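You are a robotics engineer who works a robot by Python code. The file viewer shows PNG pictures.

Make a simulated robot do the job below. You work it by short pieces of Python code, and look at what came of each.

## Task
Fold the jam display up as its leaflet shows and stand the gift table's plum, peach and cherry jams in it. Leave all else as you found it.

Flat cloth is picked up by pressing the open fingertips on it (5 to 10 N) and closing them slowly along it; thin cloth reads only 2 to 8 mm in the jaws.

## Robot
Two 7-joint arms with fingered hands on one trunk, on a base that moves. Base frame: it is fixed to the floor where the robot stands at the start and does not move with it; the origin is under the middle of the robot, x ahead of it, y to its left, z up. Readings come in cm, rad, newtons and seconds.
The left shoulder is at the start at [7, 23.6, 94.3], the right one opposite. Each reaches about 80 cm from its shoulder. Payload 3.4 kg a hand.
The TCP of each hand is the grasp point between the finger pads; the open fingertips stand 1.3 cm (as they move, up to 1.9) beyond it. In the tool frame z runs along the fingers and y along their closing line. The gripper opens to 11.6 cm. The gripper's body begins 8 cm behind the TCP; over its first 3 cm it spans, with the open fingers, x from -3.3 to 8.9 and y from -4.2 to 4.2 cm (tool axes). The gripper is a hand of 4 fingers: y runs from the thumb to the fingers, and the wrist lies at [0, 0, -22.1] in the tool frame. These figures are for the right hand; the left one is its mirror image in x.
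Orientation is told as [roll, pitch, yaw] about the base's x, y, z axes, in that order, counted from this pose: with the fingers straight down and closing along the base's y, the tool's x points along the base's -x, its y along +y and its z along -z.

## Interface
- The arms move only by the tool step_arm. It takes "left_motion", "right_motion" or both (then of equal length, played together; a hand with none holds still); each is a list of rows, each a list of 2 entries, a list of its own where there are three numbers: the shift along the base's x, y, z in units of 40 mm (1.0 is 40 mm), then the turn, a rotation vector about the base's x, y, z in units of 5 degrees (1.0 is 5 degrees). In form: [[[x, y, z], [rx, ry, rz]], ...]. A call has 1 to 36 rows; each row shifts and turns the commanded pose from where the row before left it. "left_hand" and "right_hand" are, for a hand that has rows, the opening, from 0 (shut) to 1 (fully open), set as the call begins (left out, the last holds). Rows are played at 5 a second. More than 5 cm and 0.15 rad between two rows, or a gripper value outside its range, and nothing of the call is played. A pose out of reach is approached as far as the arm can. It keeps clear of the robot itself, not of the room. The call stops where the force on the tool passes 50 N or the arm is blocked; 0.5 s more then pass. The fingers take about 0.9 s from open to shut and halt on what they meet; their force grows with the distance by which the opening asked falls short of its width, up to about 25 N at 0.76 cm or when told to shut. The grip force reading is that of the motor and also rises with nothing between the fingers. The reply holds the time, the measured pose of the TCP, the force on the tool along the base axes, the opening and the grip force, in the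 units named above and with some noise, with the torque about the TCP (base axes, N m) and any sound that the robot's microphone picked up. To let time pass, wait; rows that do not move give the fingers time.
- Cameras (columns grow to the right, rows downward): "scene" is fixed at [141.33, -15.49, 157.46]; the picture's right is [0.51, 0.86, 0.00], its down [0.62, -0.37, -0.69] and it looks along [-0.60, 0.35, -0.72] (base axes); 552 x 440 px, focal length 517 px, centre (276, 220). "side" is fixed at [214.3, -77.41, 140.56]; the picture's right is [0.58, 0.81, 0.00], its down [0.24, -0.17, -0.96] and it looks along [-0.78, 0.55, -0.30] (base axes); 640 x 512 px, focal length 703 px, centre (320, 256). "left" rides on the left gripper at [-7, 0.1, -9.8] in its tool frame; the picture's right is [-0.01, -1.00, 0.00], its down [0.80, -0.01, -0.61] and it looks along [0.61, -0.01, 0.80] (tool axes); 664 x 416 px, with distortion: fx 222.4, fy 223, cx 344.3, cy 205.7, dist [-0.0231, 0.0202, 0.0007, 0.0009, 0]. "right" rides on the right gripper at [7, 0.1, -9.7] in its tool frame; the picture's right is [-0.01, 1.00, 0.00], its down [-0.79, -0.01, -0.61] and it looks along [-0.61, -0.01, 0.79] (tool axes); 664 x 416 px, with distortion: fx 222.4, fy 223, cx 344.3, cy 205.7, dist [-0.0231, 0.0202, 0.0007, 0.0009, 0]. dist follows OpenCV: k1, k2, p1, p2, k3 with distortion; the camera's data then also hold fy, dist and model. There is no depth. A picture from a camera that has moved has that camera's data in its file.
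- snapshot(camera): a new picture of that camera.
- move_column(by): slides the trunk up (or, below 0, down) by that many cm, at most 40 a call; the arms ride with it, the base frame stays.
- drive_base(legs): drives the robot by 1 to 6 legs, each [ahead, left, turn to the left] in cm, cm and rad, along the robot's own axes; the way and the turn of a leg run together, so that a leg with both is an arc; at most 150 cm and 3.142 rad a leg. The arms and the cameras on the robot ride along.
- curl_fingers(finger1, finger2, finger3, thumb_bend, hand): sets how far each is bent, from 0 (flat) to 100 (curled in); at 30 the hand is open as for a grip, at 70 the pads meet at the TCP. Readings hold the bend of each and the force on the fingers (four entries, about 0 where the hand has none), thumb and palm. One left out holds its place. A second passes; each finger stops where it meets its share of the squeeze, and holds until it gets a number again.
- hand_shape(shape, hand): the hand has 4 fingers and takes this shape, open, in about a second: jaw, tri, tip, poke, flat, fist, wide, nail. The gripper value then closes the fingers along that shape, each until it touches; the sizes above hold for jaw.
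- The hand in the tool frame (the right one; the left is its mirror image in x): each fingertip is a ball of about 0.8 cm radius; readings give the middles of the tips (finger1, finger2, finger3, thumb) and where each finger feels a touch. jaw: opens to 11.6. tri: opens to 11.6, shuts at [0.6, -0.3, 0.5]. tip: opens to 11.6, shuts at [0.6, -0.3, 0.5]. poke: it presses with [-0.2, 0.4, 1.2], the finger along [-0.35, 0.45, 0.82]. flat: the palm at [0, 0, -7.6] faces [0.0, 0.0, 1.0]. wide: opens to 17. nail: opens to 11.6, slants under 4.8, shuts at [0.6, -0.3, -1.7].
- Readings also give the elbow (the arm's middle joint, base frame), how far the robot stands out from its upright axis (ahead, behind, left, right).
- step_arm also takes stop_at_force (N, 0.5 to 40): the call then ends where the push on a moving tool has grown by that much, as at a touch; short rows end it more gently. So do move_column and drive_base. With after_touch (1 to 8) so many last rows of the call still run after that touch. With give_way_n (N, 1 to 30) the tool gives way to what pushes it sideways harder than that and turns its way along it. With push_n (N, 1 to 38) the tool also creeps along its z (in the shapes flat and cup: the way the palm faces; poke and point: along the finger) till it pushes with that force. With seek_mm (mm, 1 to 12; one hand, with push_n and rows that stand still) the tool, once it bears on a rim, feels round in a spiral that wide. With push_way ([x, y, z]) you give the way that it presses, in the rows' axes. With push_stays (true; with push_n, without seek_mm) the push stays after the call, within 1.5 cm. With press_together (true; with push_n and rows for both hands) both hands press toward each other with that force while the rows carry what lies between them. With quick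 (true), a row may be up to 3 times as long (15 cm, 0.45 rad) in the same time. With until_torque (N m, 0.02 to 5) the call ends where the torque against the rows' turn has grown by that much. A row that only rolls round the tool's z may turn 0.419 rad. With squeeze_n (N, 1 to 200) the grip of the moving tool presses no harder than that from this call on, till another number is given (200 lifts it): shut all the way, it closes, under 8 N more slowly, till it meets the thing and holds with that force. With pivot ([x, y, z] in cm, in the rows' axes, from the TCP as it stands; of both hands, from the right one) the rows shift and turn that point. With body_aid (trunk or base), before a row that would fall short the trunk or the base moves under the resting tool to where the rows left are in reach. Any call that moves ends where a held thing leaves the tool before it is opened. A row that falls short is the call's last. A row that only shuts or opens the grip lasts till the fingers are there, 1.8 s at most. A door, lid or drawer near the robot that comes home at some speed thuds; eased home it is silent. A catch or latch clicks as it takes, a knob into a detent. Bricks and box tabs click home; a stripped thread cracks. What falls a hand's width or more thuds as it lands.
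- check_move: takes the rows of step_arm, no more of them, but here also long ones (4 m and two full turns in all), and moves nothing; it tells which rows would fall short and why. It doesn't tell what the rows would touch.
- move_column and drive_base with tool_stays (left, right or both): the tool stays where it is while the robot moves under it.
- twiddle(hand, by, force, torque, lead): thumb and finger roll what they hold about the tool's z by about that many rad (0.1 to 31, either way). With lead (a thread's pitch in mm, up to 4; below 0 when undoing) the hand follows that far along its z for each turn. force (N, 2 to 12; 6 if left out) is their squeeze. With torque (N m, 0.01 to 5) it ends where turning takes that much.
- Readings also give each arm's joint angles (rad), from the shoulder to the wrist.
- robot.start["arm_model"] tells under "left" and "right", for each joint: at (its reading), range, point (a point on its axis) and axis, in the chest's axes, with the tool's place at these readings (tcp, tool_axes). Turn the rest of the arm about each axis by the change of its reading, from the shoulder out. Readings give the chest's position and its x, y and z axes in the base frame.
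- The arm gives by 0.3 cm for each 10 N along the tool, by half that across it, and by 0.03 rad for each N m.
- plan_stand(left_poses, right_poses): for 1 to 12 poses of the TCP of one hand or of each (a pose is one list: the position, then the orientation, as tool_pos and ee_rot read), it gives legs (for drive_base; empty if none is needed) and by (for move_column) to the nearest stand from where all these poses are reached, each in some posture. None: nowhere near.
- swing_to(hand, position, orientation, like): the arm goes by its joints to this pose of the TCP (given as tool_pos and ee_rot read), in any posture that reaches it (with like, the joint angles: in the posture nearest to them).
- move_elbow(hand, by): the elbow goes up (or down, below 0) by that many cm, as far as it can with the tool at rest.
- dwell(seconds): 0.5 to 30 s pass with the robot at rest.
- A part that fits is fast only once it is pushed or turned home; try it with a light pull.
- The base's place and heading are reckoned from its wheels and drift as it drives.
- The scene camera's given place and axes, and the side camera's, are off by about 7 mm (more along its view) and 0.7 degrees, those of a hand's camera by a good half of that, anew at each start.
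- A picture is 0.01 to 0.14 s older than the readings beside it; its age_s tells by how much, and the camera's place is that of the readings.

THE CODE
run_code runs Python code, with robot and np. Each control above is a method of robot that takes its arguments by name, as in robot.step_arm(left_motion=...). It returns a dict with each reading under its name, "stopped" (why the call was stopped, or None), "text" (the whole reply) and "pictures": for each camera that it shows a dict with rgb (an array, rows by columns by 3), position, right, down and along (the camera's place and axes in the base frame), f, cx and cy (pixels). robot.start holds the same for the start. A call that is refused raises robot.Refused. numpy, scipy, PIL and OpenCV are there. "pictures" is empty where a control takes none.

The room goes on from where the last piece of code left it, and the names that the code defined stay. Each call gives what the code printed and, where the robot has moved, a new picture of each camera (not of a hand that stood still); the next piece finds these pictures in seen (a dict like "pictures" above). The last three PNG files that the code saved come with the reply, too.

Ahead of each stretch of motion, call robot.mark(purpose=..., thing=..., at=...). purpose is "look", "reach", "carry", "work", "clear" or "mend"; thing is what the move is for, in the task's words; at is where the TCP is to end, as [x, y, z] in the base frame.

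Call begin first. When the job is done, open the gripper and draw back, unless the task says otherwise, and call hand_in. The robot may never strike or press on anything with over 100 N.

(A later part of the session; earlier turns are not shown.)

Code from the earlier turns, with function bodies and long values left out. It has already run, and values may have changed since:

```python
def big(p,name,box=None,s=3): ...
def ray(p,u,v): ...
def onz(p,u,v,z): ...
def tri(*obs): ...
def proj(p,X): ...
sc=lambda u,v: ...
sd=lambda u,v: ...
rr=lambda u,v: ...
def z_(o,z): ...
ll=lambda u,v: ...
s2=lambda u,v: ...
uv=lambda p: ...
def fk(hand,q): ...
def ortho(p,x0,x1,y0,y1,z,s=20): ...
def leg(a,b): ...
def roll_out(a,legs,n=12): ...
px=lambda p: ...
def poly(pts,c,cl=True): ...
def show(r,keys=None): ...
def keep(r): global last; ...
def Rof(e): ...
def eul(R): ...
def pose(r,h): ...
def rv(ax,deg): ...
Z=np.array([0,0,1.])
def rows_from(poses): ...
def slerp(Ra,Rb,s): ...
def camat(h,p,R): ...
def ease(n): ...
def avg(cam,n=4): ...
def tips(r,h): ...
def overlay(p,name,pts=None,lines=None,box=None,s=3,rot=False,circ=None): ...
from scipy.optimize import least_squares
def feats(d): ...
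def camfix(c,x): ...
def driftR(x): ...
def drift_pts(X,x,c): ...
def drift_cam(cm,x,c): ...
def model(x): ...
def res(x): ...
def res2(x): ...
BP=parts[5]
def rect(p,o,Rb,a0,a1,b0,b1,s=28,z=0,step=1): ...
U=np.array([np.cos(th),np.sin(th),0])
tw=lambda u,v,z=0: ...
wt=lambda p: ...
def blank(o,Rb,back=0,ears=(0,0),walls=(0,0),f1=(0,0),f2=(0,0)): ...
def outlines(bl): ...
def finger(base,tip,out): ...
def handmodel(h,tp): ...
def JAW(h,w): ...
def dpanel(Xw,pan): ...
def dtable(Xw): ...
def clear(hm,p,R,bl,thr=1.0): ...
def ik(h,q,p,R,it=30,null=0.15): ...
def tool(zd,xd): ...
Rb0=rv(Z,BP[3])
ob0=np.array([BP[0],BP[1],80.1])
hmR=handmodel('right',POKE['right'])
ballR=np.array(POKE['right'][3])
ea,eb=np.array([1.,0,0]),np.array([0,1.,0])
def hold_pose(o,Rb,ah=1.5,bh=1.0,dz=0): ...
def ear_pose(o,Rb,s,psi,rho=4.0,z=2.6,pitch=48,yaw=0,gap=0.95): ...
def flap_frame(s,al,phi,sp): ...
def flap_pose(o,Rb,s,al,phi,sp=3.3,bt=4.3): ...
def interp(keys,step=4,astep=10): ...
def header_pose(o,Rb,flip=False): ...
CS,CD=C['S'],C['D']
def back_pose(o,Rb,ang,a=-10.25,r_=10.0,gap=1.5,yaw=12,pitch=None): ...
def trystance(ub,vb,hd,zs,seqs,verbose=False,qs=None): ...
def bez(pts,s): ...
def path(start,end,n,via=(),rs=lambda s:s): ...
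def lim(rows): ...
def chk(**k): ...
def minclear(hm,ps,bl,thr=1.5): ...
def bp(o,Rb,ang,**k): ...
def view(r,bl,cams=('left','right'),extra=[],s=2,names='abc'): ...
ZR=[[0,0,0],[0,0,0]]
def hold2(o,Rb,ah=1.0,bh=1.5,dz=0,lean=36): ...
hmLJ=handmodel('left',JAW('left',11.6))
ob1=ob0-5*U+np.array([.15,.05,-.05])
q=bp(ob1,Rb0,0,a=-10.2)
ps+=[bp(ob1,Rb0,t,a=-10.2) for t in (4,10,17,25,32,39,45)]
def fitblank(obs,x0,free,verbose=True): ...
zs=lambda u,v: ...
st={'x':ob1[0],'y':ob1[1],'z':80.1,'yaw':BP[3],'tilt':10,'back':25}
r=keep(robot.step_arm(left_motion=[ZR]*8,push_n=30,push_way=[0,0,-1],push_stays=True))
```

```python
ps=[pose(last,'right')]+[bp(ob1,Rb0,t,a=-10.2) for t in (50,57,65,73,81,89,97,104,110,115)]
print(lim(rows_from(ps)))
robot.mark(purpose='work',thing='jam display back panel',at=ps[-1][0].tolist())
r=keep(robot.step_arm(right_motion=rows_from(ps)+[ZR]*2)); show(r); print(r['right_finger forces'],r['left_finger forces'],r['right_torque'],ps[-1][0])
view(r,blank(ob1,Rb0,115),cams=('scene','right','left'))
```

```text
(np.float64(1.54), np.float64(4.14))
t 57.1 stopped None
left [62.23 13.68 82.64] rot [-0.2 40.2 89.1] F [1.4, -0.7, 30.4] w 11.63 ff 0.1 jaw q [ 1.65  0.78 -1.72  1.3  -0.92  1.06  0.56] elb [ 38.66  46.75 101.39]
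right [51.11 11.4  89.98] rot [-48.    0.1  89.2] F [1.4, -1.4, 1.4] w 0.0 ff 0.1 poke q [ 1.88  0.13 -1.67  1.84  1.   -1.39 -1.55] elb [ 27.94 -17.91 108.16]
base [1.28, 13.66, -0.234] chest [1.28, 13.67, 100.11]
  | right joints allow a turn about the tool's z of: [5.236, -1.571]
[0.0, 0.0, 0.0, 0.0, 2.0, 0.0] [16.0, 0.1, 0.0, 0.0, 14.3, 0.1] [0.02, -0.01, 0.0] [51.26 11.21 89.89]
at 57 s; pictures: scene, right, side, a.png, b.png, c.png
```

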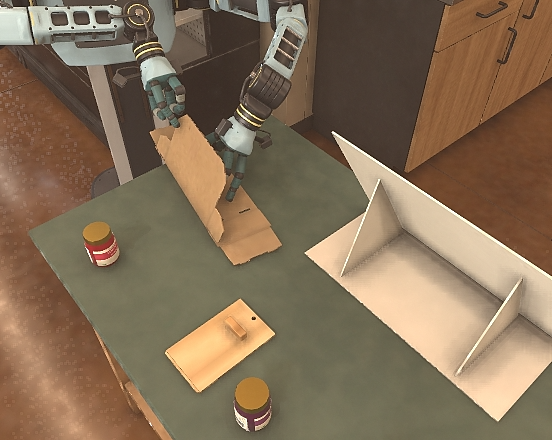

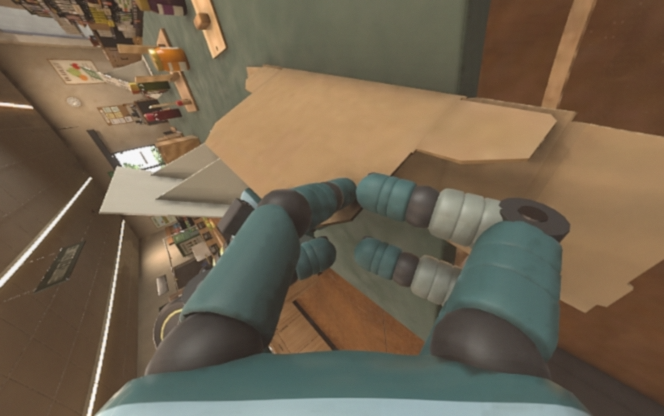

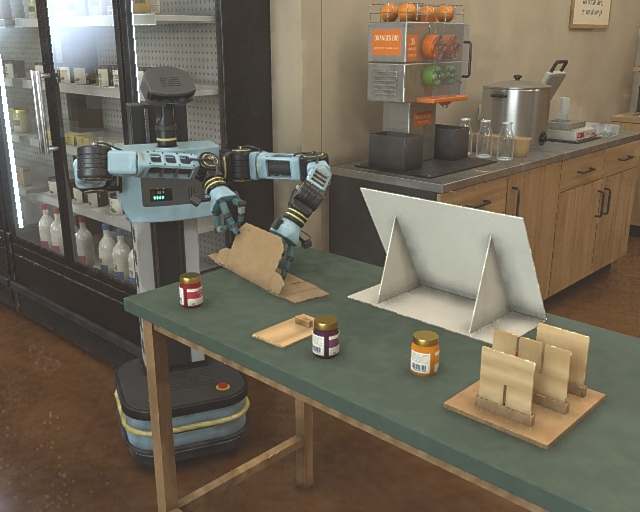

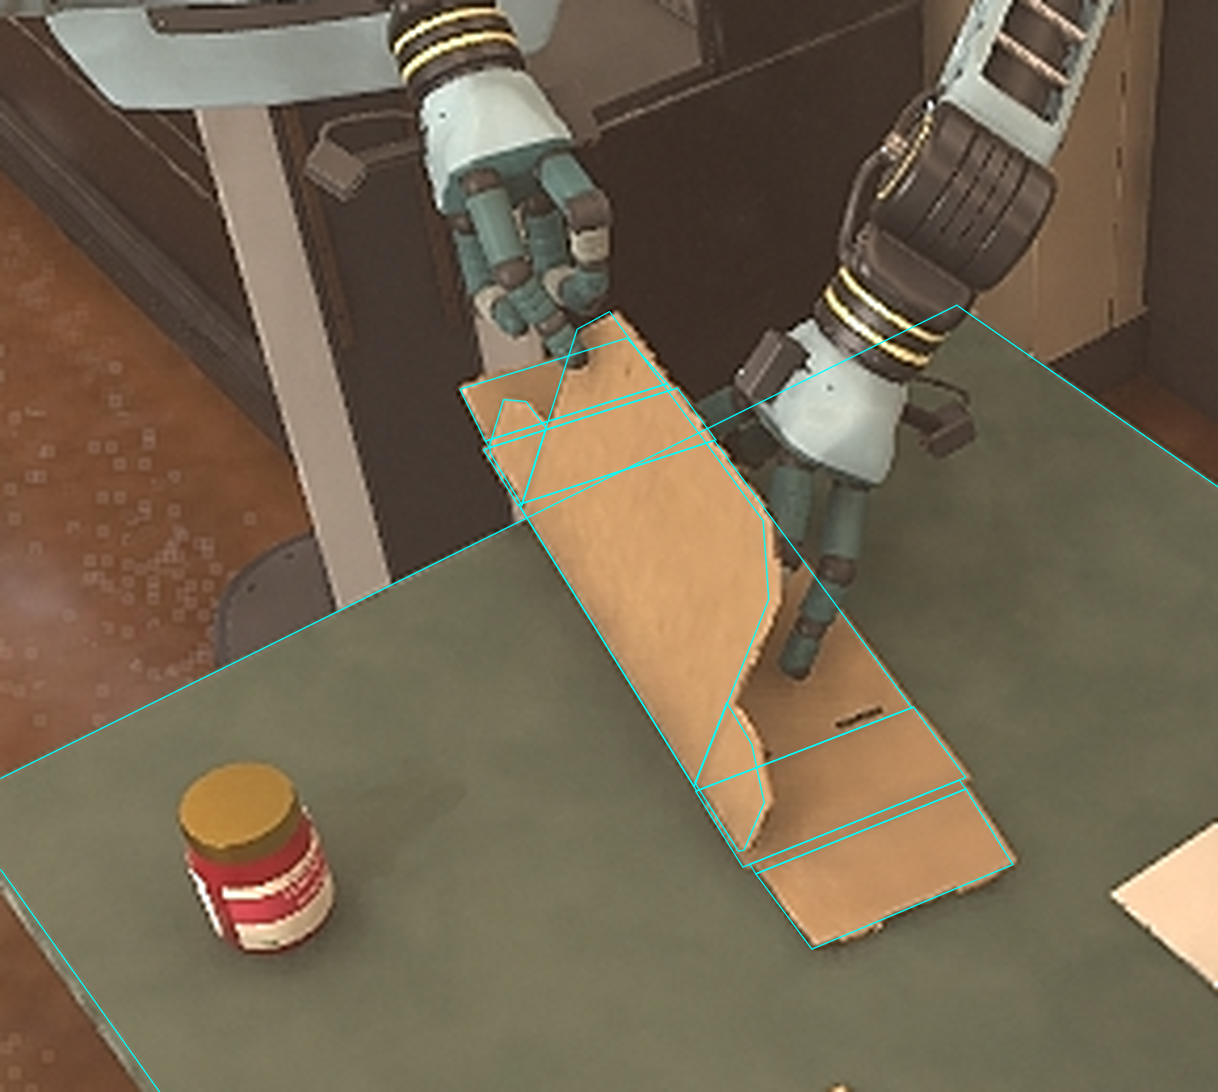

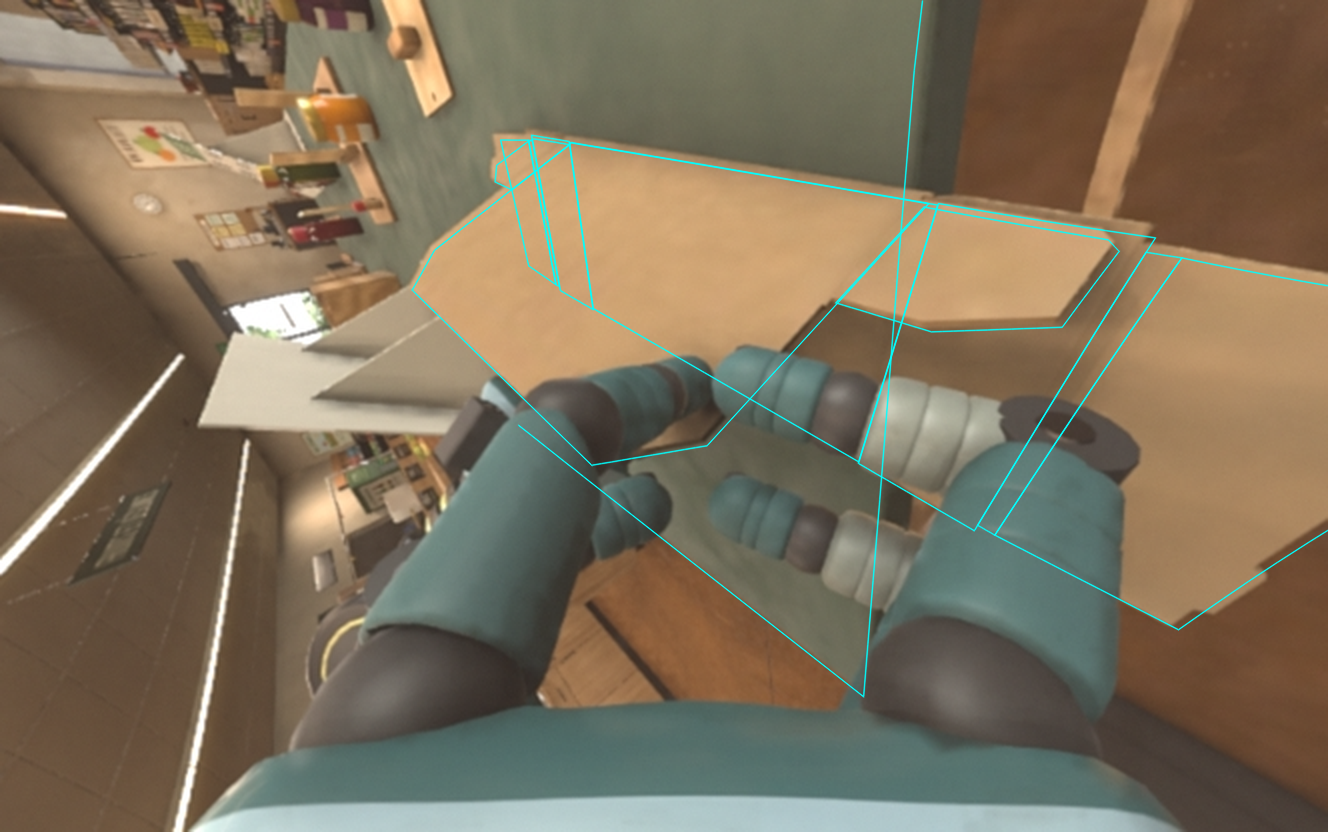

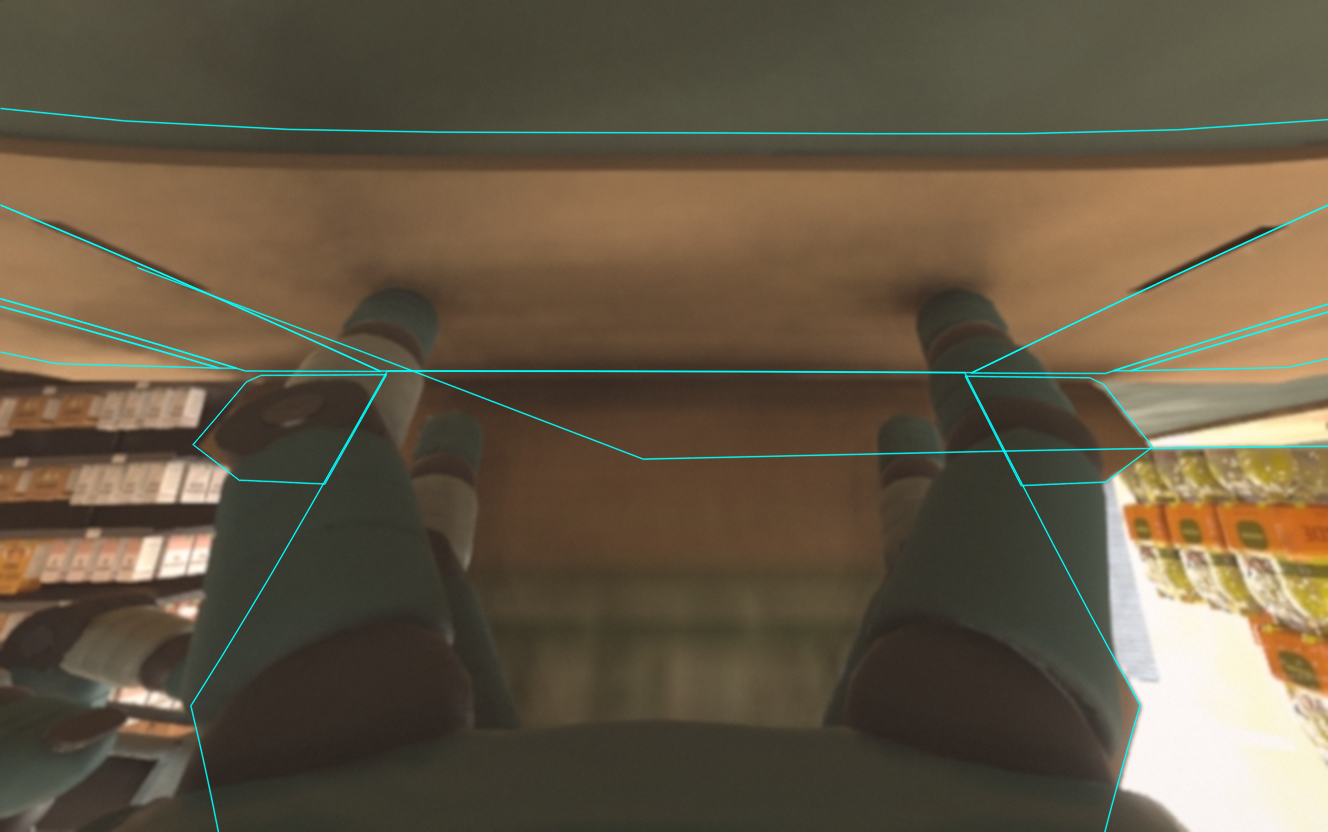

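```python
ps=[pose(last,'right')]+[bp(ob1,Rb0,t,a=-10.2,pitch=43) for t in (110,102,93,84,77,72)]
robot.mark(purpose='work',thing='jam display back panel',at=ps[-1][0].tolist())
r=keep(robot.step_arm(right_motion=rows_from(ps))); show(r); print(r['right_finger forces'],r['left_finger forces'])
view(r,blank(ob1,Rb0,90),cams=('scene','right'))
```

```text
t 59.6 stopped None
left [62.24 13.7  82.63] rot [ 0.  39.9 89.3] F [3.1, -1.1, 30.1] w 11.62 ff 0.1 jaw q [ 1.65  0.78 -1.72  1.3  -0.92  1.06  0.57] elb [ 38.66  46.75 101.39]
right [51.31  3.53 89.47] rot [-46.8  -0.2  91.5] F [-1.2, -1.6, -0.3] w 0.0 ff 0.1 poke q [ 1.86  0.43 -1.69  2.01  0.99 -1.29 -1.69] elb [ 24.79 -25.43 107.11]
base [1.28, 13.66, -0.234] chest [1.28, 13.66, 100.11]
  | right joints allow a turn about the tool's z of: [5.76, -1.571]
[0.0, 0.0, 0.1, 0.0, 0.8, 0.1] [16.9, 0.0, 0.0, 0.0, 13.0, 0.1]
at 60 s; pictures: scene, right, side, a.png, b.png
```

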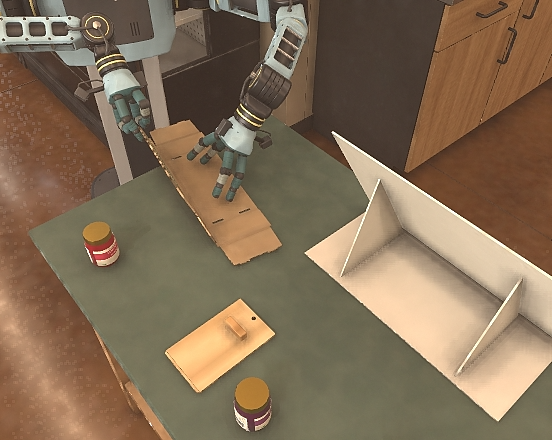

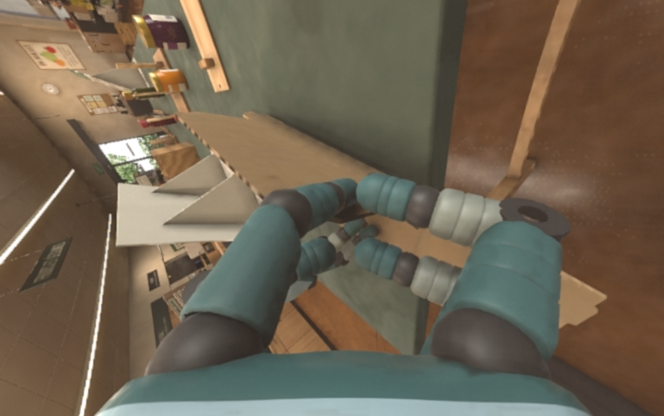

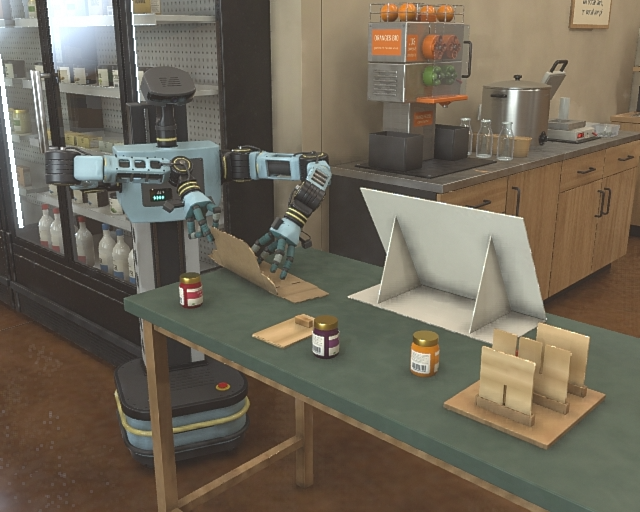

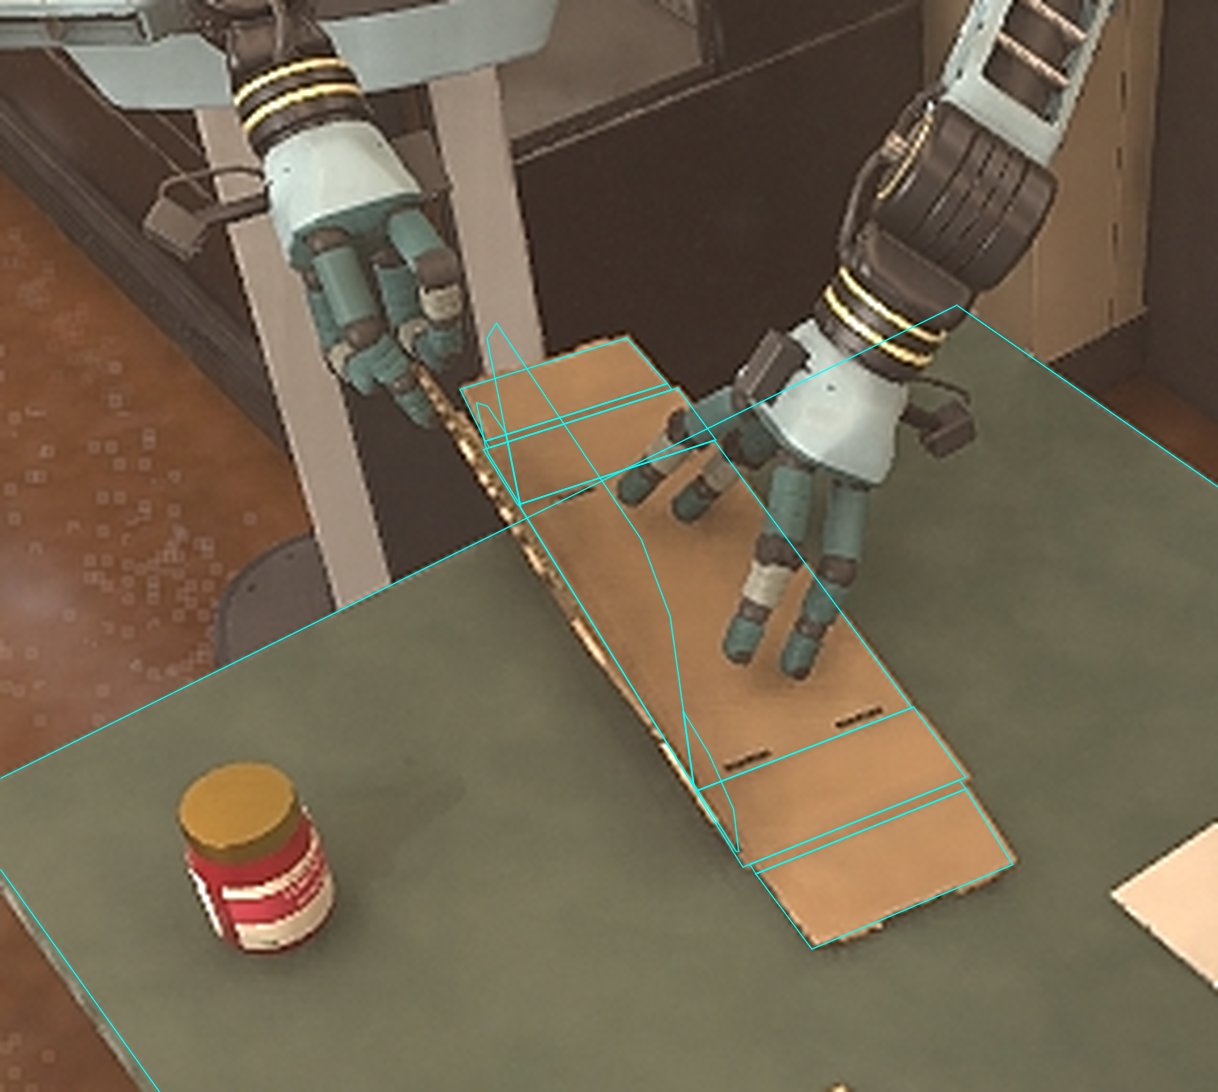

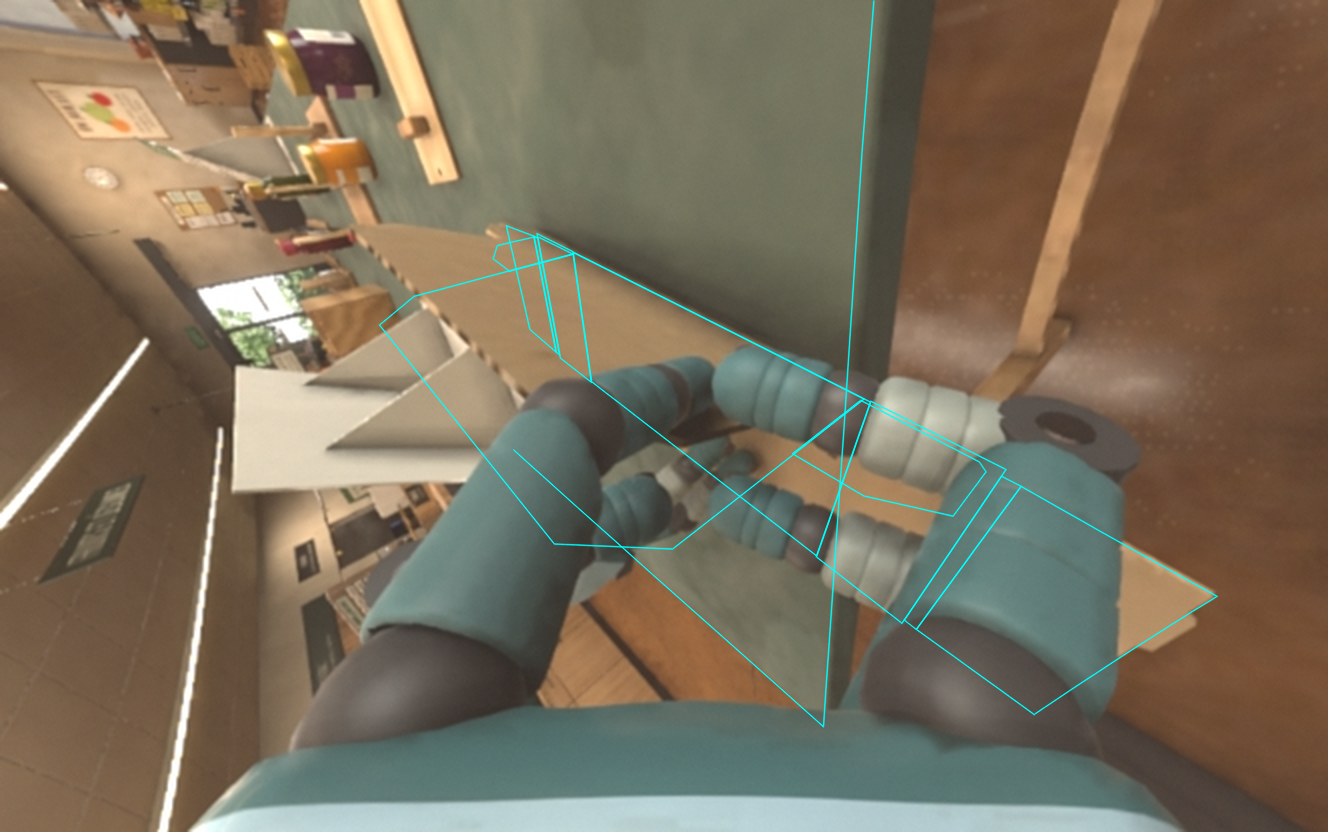

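```python
for i in range(2):
    r=keep(robot.dwell(seconds=2)); print(r['t'],r['right_ft_force'],r['right_finger forces'],r['right_torque'],r['left_ft_force'])
print(r['text'])
```

```text
61.6 [-0.5, -0.4, -0.3] [0.1, 0.0, 0.1, 0.1, 0.7, 0.0] [-0.02, 0.0, -0.07] [1.6, 0.5, 30.0]
63.6 [-0.7, -0.8, 0.2] [0.0, 0.0, 0.1, 0.0, 0.4, 0.0] [-0.03, -0.02, -0.02] [2.1, -1.0, 29.8]
t: 63.6
left_tool_pos: [62.38, 13.79, 82.53]
left_ee_rot: [0.001, 0.698, 1.56]
left_ft_force: [2.1, -1.0, 29.8]
left_mean force: [1.99, -0.43, 29.73]
left_still pressing with: 30
left_torque: [0.35, 0.25, 0.11]
left_width: 11.57
left_finger_force: 0.0
left_shape: jaw
left_bend: [30.0, 30.0, 30.0, 30.0]
left_finger forces: [17.0, 0.0, 0.0, 0.1, 12.8, 0.1]
left_fingertips: [[-1.95, 6.59, 0.48], [1.97, 6.61, 0.48], [1.86, -6.59, 0.5], [-1.77, -6.61, 0.49]]
left_touch: [[-2.27, 7.34, 0.99], -, -, [-2.31, -7.34, 1.03]]
left_joint angles: [1.649, 0.777, -1.716, 1.3, -0.918, 1.061, 0.569]
left_elbow: [38.66, 46.75, 101.39]
right_tool_pos: [51.35, 3.53, 89.48]
right_ee_rot: [-0.816, -0.003, 1.597]
right_ft_force: [-0.7, -0.8, 0.2]
right_mean force: [-0.01, -0.45, -0.17]
right_torque: [-0.03, -0.02, -0.02]
right_width: 0.0
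right_finger_force: 0.1
right_shape: poke
right_bend: [73.0, 73.0, 73.0, 24.0]
right_finger forces: [0.0, 0.0, 0.1, 0.0, 0.4, 0.0]
right_fingertips: [[1.95, 1.2, -2.08], [-1.95, 1.16, -2.13], [-1.86, -1.25, -2.1], [0.12, 0.08, 0.64]]
right_joint angles: [1.857, 0.428, -1.689, 2.005, 0.993, -1.292, -1.686]
right_elbow: [24.79, -25.43, 107.11]
trunk travel left (down, up): [-50.9, 43.1]
robot x, y, heading: [1.28, 13.66, -0.234]
stands out: [67.4, 26.3, 47.4, 38.2]
chest position: [1.29, 13.66, 100.11]
chest axes: [[0.9722, -0.234, 0.0006], [0.234, 0.9722, 0.0005], [-0.0007, -0.0003, 1.0]]
at 64 s; pictures: scene, side
```

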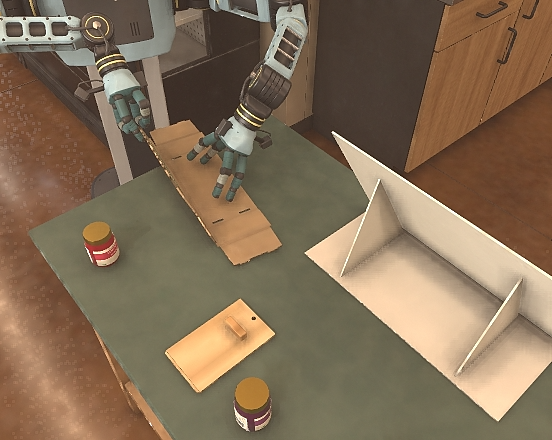

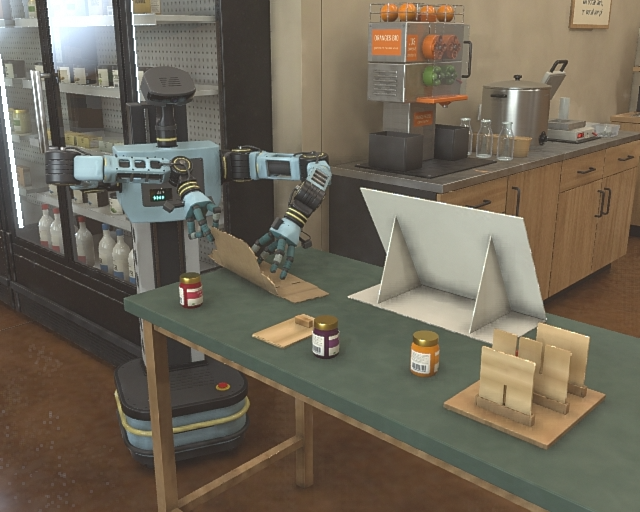

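```python
for i in range(3):
    r=keep(robot.dwell(seconds=2)); print(r['t'],r['right_mean force'],r['right_finger forces'],r.get('right_touch'),r['right_tool_pos'])
print([robot.snapshot(camera='right').get('right_finger forces') for i in range(4)])
```

```text
65.6 [0.09, -0.36, -0.08] [0.0, 0.1, 0.0, 0.0, 0.6, 0.0] [None, None, None, [0.04, -1.09, -1.2]] [51.33, 3.54, 89.48]
67.6 [0.05, -0.3, -0.25] [0.0, 0.1, 0.0, 0.0, 0.7, 0.0] [None, None, None, [0.03, -1.09, -1.24]] [51.33, 3.53, 89.47]
69.6 [-0.06, -0.25, -0.21] [0.0, 0.1, 0.1, 0.0, 0.7, 0.1] [None, None, None, [-0.02, -1.16, -1.16]] [51.31, 3.54, 89.49]
[None, None, None, None]
at 70 s; pictures: scene, side
```

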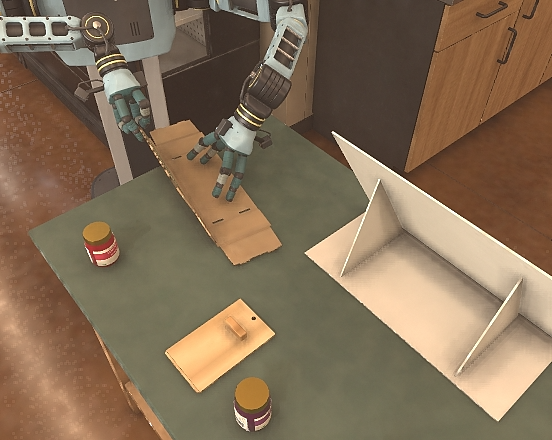

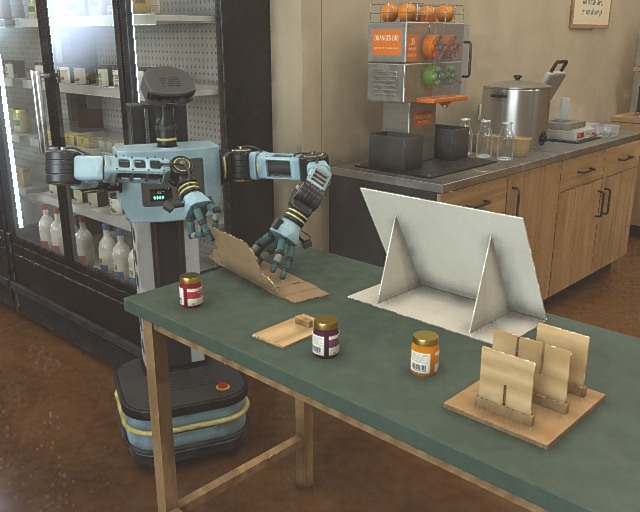

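```python
def bp2(o,Rb,ang,a=-10.2,r_=10.0,gap=1.0):
    Rk=Rb@rv(ea,-ang); roll=np.interp(ang,[100,130,180],[0,22,55]); pitch=np.interp(ang,[45,95,130,180],[30,42,47,56])
    R=Rb@rv(ea,-roll)@rv(eb,pitch)@tool([1,0,0],[0,-1,0]); return o+Rb@np.array([0,-5.75,0])+Rk@np.array([a,-r_,-gap])-R@ballR,R
H3=hold2(ob1,Rb0,ah=4.0,bh=4.4,lean=48)
for ang in (48,90,116,130,140,144,150,160,170): print(ang,clear(hmR,*bp2(ob1,Rb0,ang),blank(ob1,Rb0,ang)),{k:v for k,v in clear(hmLJ,*H3,blank(ob1,Rb0,ang),1.6).items() if 'back' in k or 'cam' in k})
chk(right_motion=rows_from([pose(last,'right')]+[bp2(ob1,Rb0,t) for t in (48,90,116,130,140,150,160,172)]),left_motion=rows_from([pose(last,'left'),H3]+[(H3[0]+Rb0@np.array([0,k,k*.4]),H3[1]) for k in range(1,8)]))
```

```text
48 {'f2:back': 0.89, 'th:back': -0.82} {}
90 {'f2:back': 0.99, 'f3:back': 0.59, 'th:back': 0.1} {}
116 {'f2:back': 0.84, 'f3:back': 0.42, 'th:back': 0.1} {}
130 {'f2:back': 0.83, 'f3:back': 0.4, 'th:back': 0.1} {}
140 {'f2:back': 0.83, 'f3:back': 0.4, 'th:back': 0.1} {'f2:back': 0.6, 'f3:back': 0.6}
144 {'f2:back': 0.83, 'f3:back': 0.41, 'th:back': 0.1} {'f2:back': -0.34, 'f3:back': -0.34}
150 {'f2:back': 0.85, 'f3:back': 0.42, 'th:back': 0.1} {'f2:back': -1.02, 'f3:back': -1.02}
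160 {'f2:back': 0.88, 'f3:back': 0.47, 'th:back': 0.1} {'f1:back': -0.18, 'f2:back': -0.0, 'f3:back': -0.0, 'th:back': -0.18}
170 {'f2:back': 0.93, 'f2:wall0': 0.45, 'f2:strip0': 0.46, 'f2:flap0': 0.49, 'f3:back': 0.54, 'th:back': 0.1} {'f1:back': -0.96, 'f2:back': 1.45, 'f3:back': 1.45, 'th:back': -0.96}
right hand would fall short: row 6, 7, 8 (row 6: the arm would meet the robot's body; short by 1.1 cm and 0.07 rad; no clear posture reaches the last pose from here; it does with the base 0.0 cm ahead and 10.0 to the left; it does with the tool turned by [0.0, -0.332, 0.401] rad about the base axes; with body_aid the robot looks for a place from which the rows are in reach)
left fingertips at the last pose, as now bent (base frame): [[59.5, 24.7, 82.4], [59.4, 22.2, 85.2], [72.6, 21.9, 85.2], [72.7, 24.4, 82.4]]
right fingertips at the last pose, as now bent (base frame): [[49.4, 17.6, 84.7], [49.4, 20.1, 81.8], [51.4, 21.1, 82.7], [51.9, 17.6, 82.4]]
at 70 s; pictures: scene, side
```

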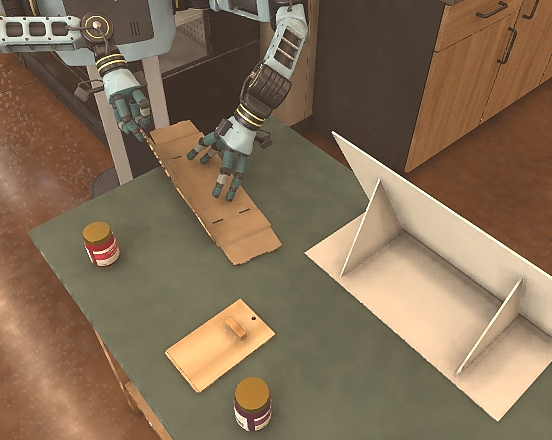

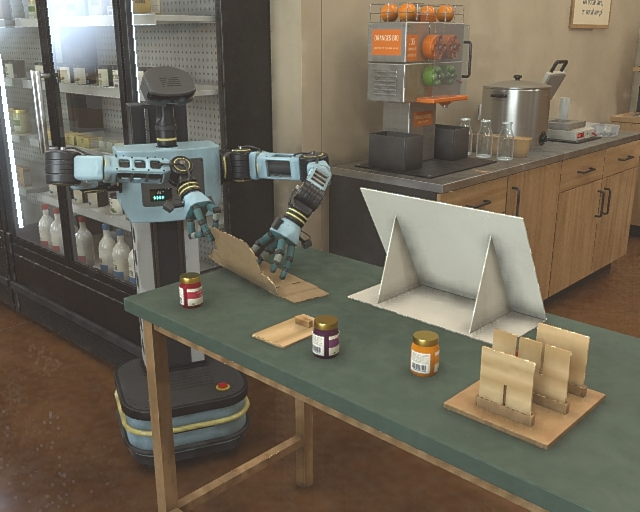

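```python
def bp3(o,Rb,ang,yaw,pitch,roll,a=-10.2,r_=9.5,gap=1.0):
    Rk=Rb@rv(ea,-ang); R=Rb@rv(Z,yaw)@rv(eb,pitch)@tool([1,0,0],[0,-1,0])@rv(Z,roll)
    return o+Rb@np.array([0,-5.75,0])+Rk@np.array([a,-r_,-gap])-R@ballR,R
for ang in (140,165):
  for yaw in (0,20,40):
    for pitch in (55,70):
      for roll in (-30,0,30):
        p,R=bp3(ob1,Rb0,ang,yaw,pitch,roll,a=-9.8); n=R.T@(Rb0@rv(ea,-ang)@np.array([0,0,1.]))
        c_={k:v for k,v in clear(hmR,p,R,blank(ob1,Rb0,ang),.6).items() if k!='th:back' or v<0}
        print(ang,yaw,pitch,roll,'contact dir',n,'pad %.2f'%(n@np.array([-.5,.65,-.57])),'wrist',(p-22.1*R[:,2]),c_)
```

```text
140 0 55 -30 contact dir [-0.78  0.06  0.63] pad 0.07 wrist [ 39.07  14.66 105.44] {}
140 0 55 0 contact dir [-0.64  0.44  0.63] pad 0.25 wrist [ 39.12  14.71 105.48] {}
140 0 55 30 contact dir [-0.34  0.7   0.63] pad 0.27 wrist [ 39.19  14.73 105.52] {}
140 0 70 -30 contact dir [-0.69 -0.09  0.72] pad -0.13 wrist [ 44.31  14.58 108.21] {}
140 0 70 0 contact dir [-0.64  0.26  0.72] pad 0.08 wrist [ 44.37  14.63 108.23] {}
140 0 70 30 contact dir [-0.43  0.55  0.72] pad 0.16 wrist [ 44.44  14.65 108.26] {}
140 20 55 -30 contact dir [-0.65 -0.08  0.75] pad -0.15 wrist [ 39.76  10.15 105.44] {}
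140 20 55 0 contact dir [-0.6   0.26  0.75] pad 0.04 wrist [ 39.79  10.22 105.48] {}
140 20 55 30 contact dir [-0.39  0.53  0.75] pad 0.11 wrist [ 39.85  10.26 105.52] {}
140 20 70 -30 contact dir [-0.55 -0.25  0.8 ] pad -0.34 wrist [ 44.72  11.87 108.21] {}
140 20 70 0 contact dir [-0.6   0.06  0.8 ] pad -0.12 wrist [ 44.75  11.94 108.23] {}
140 20 70 30 contact dir [-0.5   0.35  0.8 ] pad 0.02 wrist [ 44.82  11.98 108.26] {}
140 40 55 -30 contact dir [-0.48 -0.16  0.86] pad -0.36 wrist [ 41.96   6.16 105.44] {}
140 40 55 0 contact dir [-0.49  0.1   0.86] pad -0.18 wrist [ 41.96   6.23 105.48] {}
140 40 55 30 contact dir [-0.38  0.33  0.86] pad -0.09 wrist [ 42.     6.28 105.52] {}
140 40 70 -30 contact dir [-0.36 -0.36  0.86] pad -0.54 wrist [ 46.02   9.46 108.21] {}
140 40 70 0 contact dir [-0.49 -0.13  0.86] pad -0.33 wrist [ 46.03   9.54 108.23] {}
140 40 70 30 contact dir [-0.49  0.14  0.86] pad -0.16 wrist [ 46.08   9.6  108.26] {}
165 0 55 -30 contact dir [-0.5   0.35  0.79] pad 0.03 wrist [ 39.11  16.94 101.99] {}
165 0 55 0 contact dir [-0.26  0.55  0.79] pad 0.04 wrist [ 39.16  17.   102.03] {}
165 0 55 30 contact dir [0.05 0.61 0.79] pad -0.08 wrist [ 39.22  17.01 102.07] {}
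165 0 70 -30 contact dir [-0.39  0.16  0.91] pad -0.22 wrist [ 44.35  16.86 104.76] {}
165 0 70 0 contact dir [-0.26  0.33  0.91] pad -0.17 wrist [ 44.4   16.91 104.78] {}
165 0 70 30 contact dir [-0.06  0.42  0.91] pad -0.22 wrist [ 44.48  16.93 104.81] {}
165 20 55 -30 contact dir [-0.45  0.3   0.84] pad -0.06 wrist [ 39.8   12.44 101.99] {}
165 20 55 0 contact dir [-0.24  0.48  0.84] pad -0.05 wrist [ 39.83  12.5  102.03] {}
165 20 55 30 contact dir [0.03 0.54 0.84] pad -0.14 wrist [ 39.88  12.54 102.07] {}
165 20 70 -30 contact dir [-0.33  0.09  0.94] pad -0.31 wrist [ 44.75  14.15 104.76] {}
165 20 70 0 contact dir [-0.24  0.25  0.94] pad -0.25 wrist [ 44.79  14.22 104.78] {}
165 20 70 30 contact dir [-0.09  0.34  0.94] pad -0.27 wrist [ 44.85  14.26 104.81] {}
165 40 55 -30 contact dir [-0.38  0.26  0.89] pad -0.14 wrist [ 41.99   8.44 101.99] {}
165 40 55 0 contact dir [-0.2   0.42  0.89] pad -0.13 wrist [ 42.     8.51 102.03] {}
165 40 55 30 contact dir [0.04 0.46 0.89] pad -0.22 wrist [ 42.04   8.57 102.07] {}
165 40 70 -30 contact dir [-0.26  0.05  0.96] pad -0.39 wrist [ 46.06  11.75 104.76] {}
165 40 70 0 contact dir [-0.2   0.17  0.96] pad -0.34 wrist [ 46.07  11.82 104.78] {}
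165 40 70 30 contact dir [-0.08  0.25  0.96] pad -0.35 wrist [ 46.12  11.88 104.81] {}
at 70 s; pictures: none, as the robot has not moved
```

```python
def bp4(ang,o=None,Rb=None):
    return bp3(ob1 if o is None else o,Rb0 if Rb is None else Rb,ang,np.interp(ang,[100,140,170],[0,6,14]),np.interp(ang,[45,70,100,140],[40,43,46,52]),0,a=np.interp(ang,[90,140],[-10.2,-9.7]),r_=np.interp(ang,[100,140],[10,9.3]))
for ang in (44,90,116,130,140,150,160,170): print(ang,clear(hmR,*bp4(ang),blank(ob1,Rb0,ang),.8))
chk(right_motion=rows_from([pose(last,'right')]+[bp4(t) for t in (44,90,116,130,140,150,160,172)]),left_motion=rows_from([pose(last,'left'),H3]+[(H3[0]+Rb0@np.array([0,k,k*.4]),H3[1]) for k in range(1,8)]))
```

```text
44 {'th:back': -0.97}
90 {'f3:back': 0.53, 'th:back': 0.1}
116 {'f2:back': 0.52, 'f3:back': 0.2, 'th:back': 0.1}
130 {'f2:back': 0.46, 'f3:back': 0.59, 'th:back': 0.1}
140 {'f2:back': 0.56, 'th:back': 0.1}
150 {'th:back': 0.1}
160 {'th:back': 0.1}
170 {'th:back': 0.1}
every row is in reach
left fingertips at the last pose, as now bent (base frame): [[59.5, 24.7, 82.4], [59.4, 22.2, 85.2], [72.6, 21.9, 85.2], [72.7, 24.4, 82.4]]
right fingertips at the last pose, as now bent (base frame): [[50.3, 14.5, 83.7], [49.4, 18.2, 83.7], [51.2, 18.7, 85.1], [52.4, 16.9, 82.3]]
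at 70 s; pictures: scene, side
```

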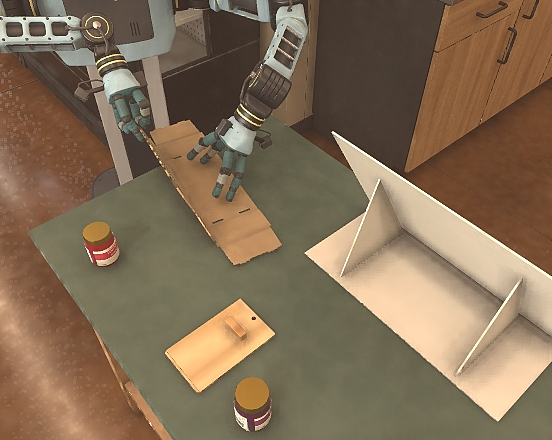

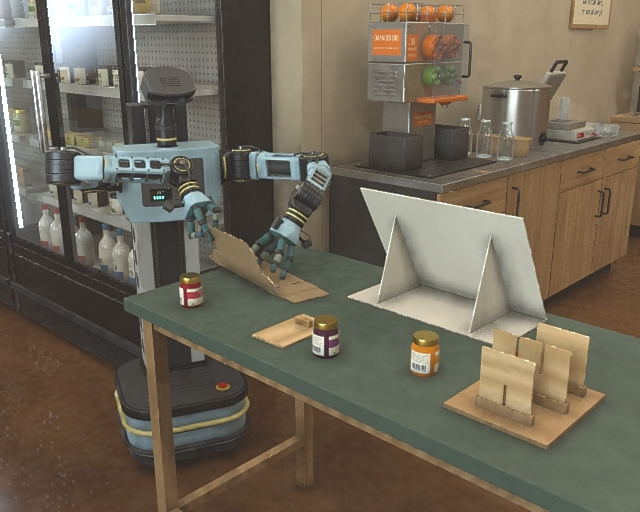

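```python
ps=[pose(last,'right')]+[bp(ob1,Rb0,t,a=-10.2,pitch=p_) for t,p_ in ((66,40),(57,35),(48,30),(41,26))]
robot.mark(purpose='mend',thing='jam display back panel',at=ps[-1][0].tolist())
r=keep(robot.step_arm(right_motion=rows_from(ps))); show(r); print(r['right_finger forces'],r['right_touch'] if 'right_touch' in r else None)
view(r,blank(ob1,Rb0,55),cams=('scene','right'))
```

```text
t 71.0 stopped None
left [62.36 13.77 82.53] rot [-0.1 40.  89.3] F [2.3, 0.6, 29.3] w 11.51 ff 0.0 jaw q [ 1.65  0.78 -1.72  1.3  -0.92  1.06  0.57] elb [ 38.66  46.75 101.39]
right [51.11 -0.7  85.63] rot [-63.7   0.2  95.7] F [-0.1, 0.4, 0.1] w 0.0 ff 0.1 poke q [ 1.72  0.66 -1.88  2.24  0.36 -1.17 -1.5 ] elb [ 21.58 -30.54 102.83]
base [1.28, 13.66, -0.234] chest [1.26, 13.65, 100.11]
  | right joints allow a turn about the tool's z of: [5.585, -2.443]
[0.0, 0.0, 0.0, 0.0, 0.1, 0.0] None
at 71 s; pictures: scene, right, side, a.png, b.png
```

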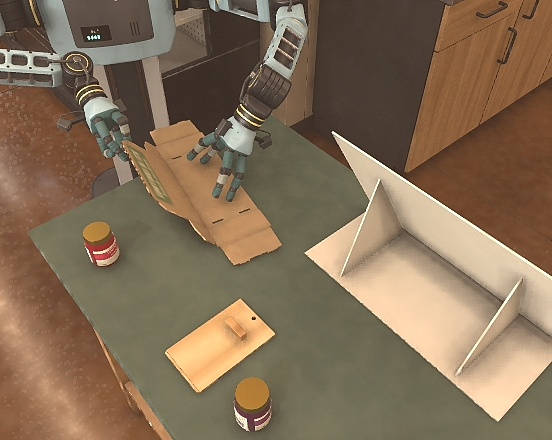

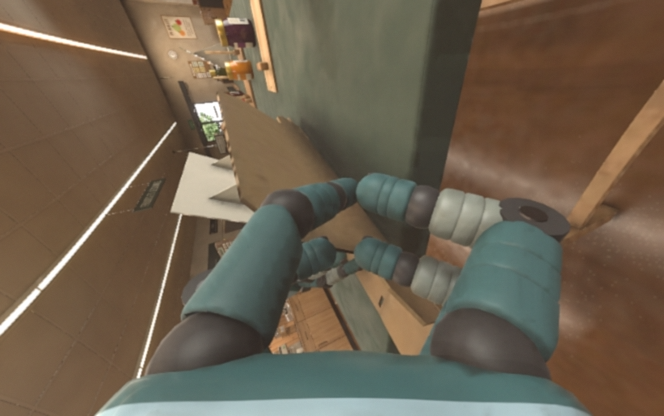

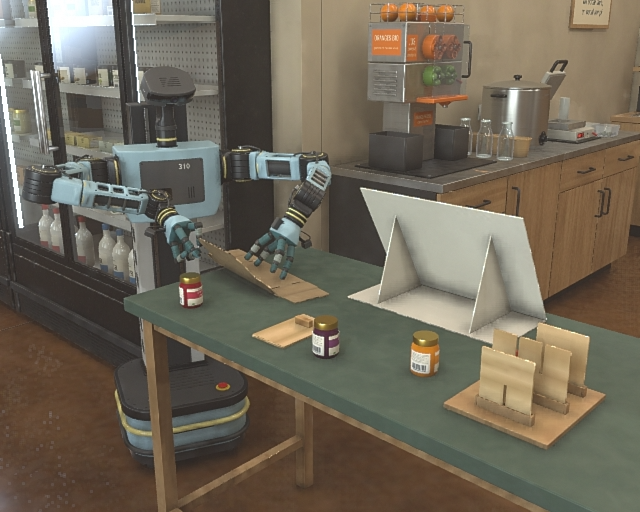

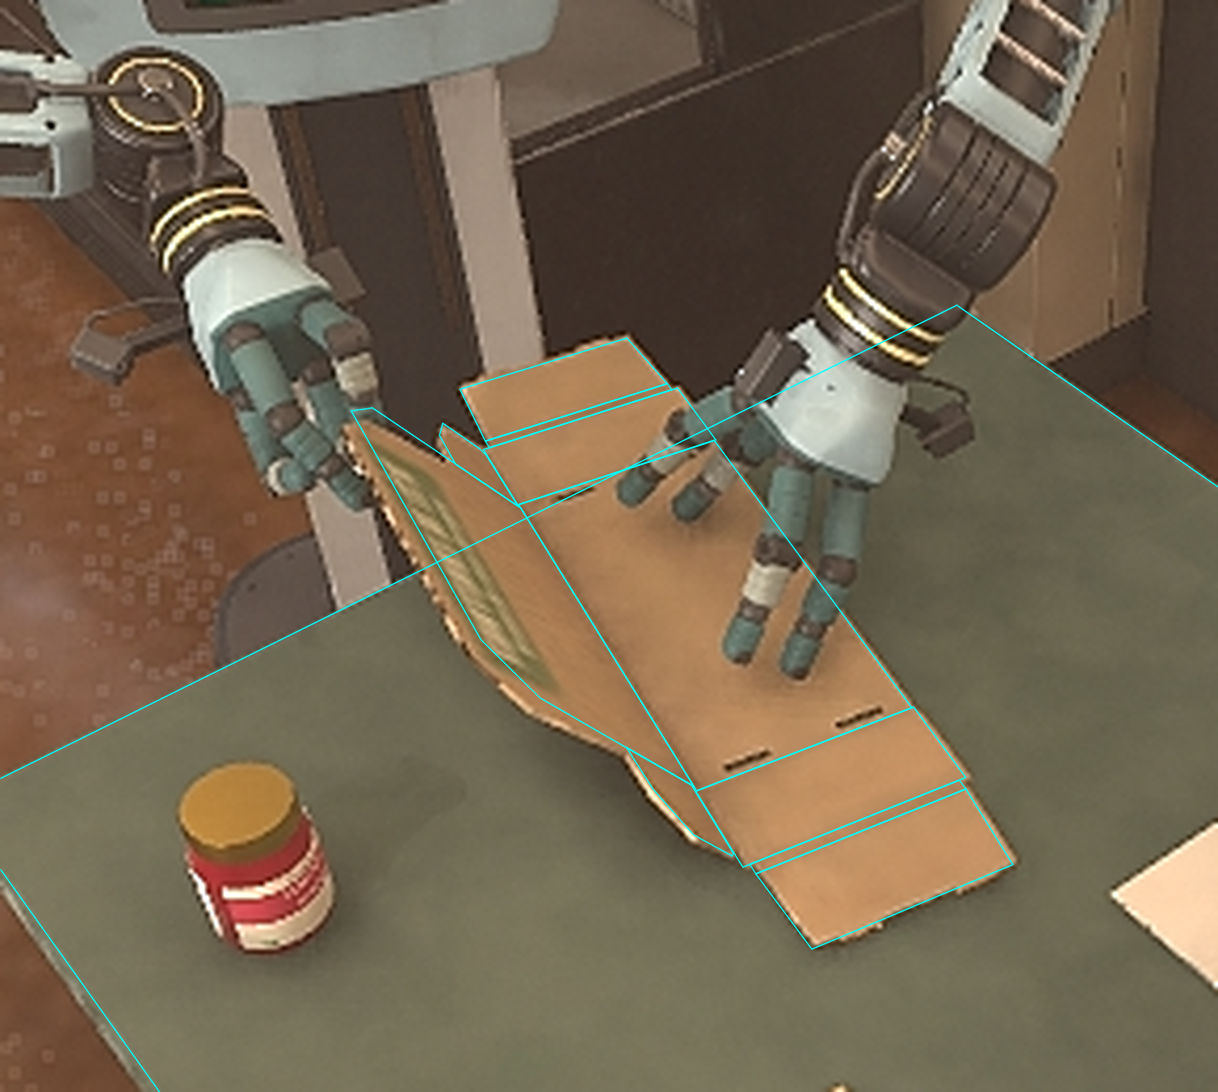

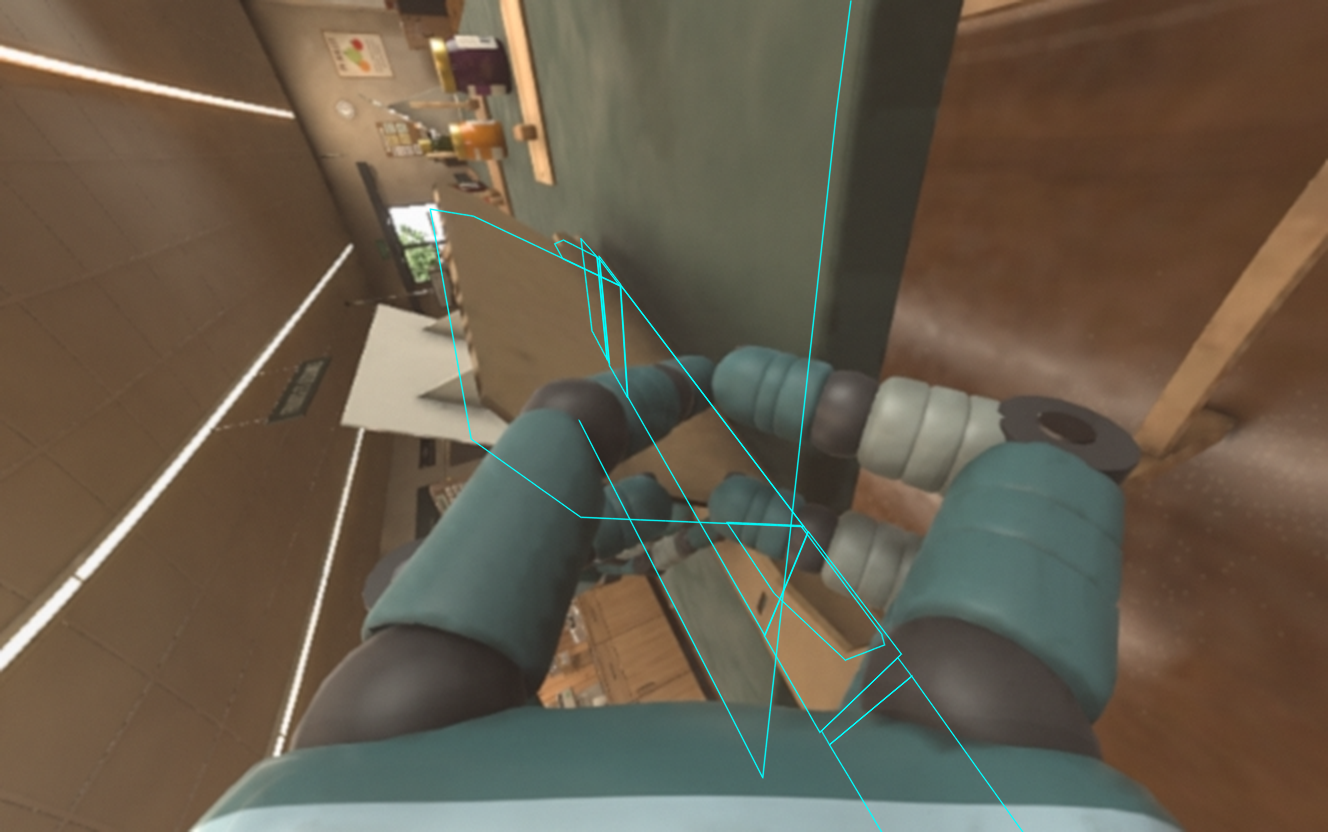

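```python
H3=hold2(ob1,Rb0,ah=4.0,bh=4.3,lean=48,dz=1.5)
p0,Ra=pose(last,'left')
pL=path((p0,Ra),H3,5,[p0+2.6*Z])
robot.mark(purpose='mend',thing='jam display',at=(H3[0]-1.5*Z).tolist())
r=keep(robot.step_arm(left_motion=rows_from(pL))); show(r); print(H3[0],(tips(r,'left')-ob1)@Rb0)
```

```text
t 73.0 stopped None
left [66.11 16.6  82.85] rot [-0.1 48.4 88.6] F [-0.2, -0.5, -0.3] w 11.51 ff 0.1 jaw q [ 1.54  0.77 -1.61  1.07 -0.78  1.15  0.32] elb [38.76 46.5  99.47]
right [51.27 -0.57 85.54] rot [-63.6   0.2  95.6] F [-1.0, 0.4, 0.2] w 0.0 ff 0.1 poke q [ 1.72  0.66 -1.88  2.25  0.36 -1.18 -1.49] elb [ 21.58 -30.54 102.83]
base [1.28, 13.66, -0.234] chest [1.68, 13.63, 100.15]
  | left joints allow a turn about the tool's z of: [3.316, -2.967]
[66.03 16.67 84.2 ] [[-2.57  4.26  1.07]
 [-2.55  1.71  3.94]
 [10.65  1.67  3.87]
 [10.68  4.17  1.23]]
at 73 s; pictures: scene, left, side
```

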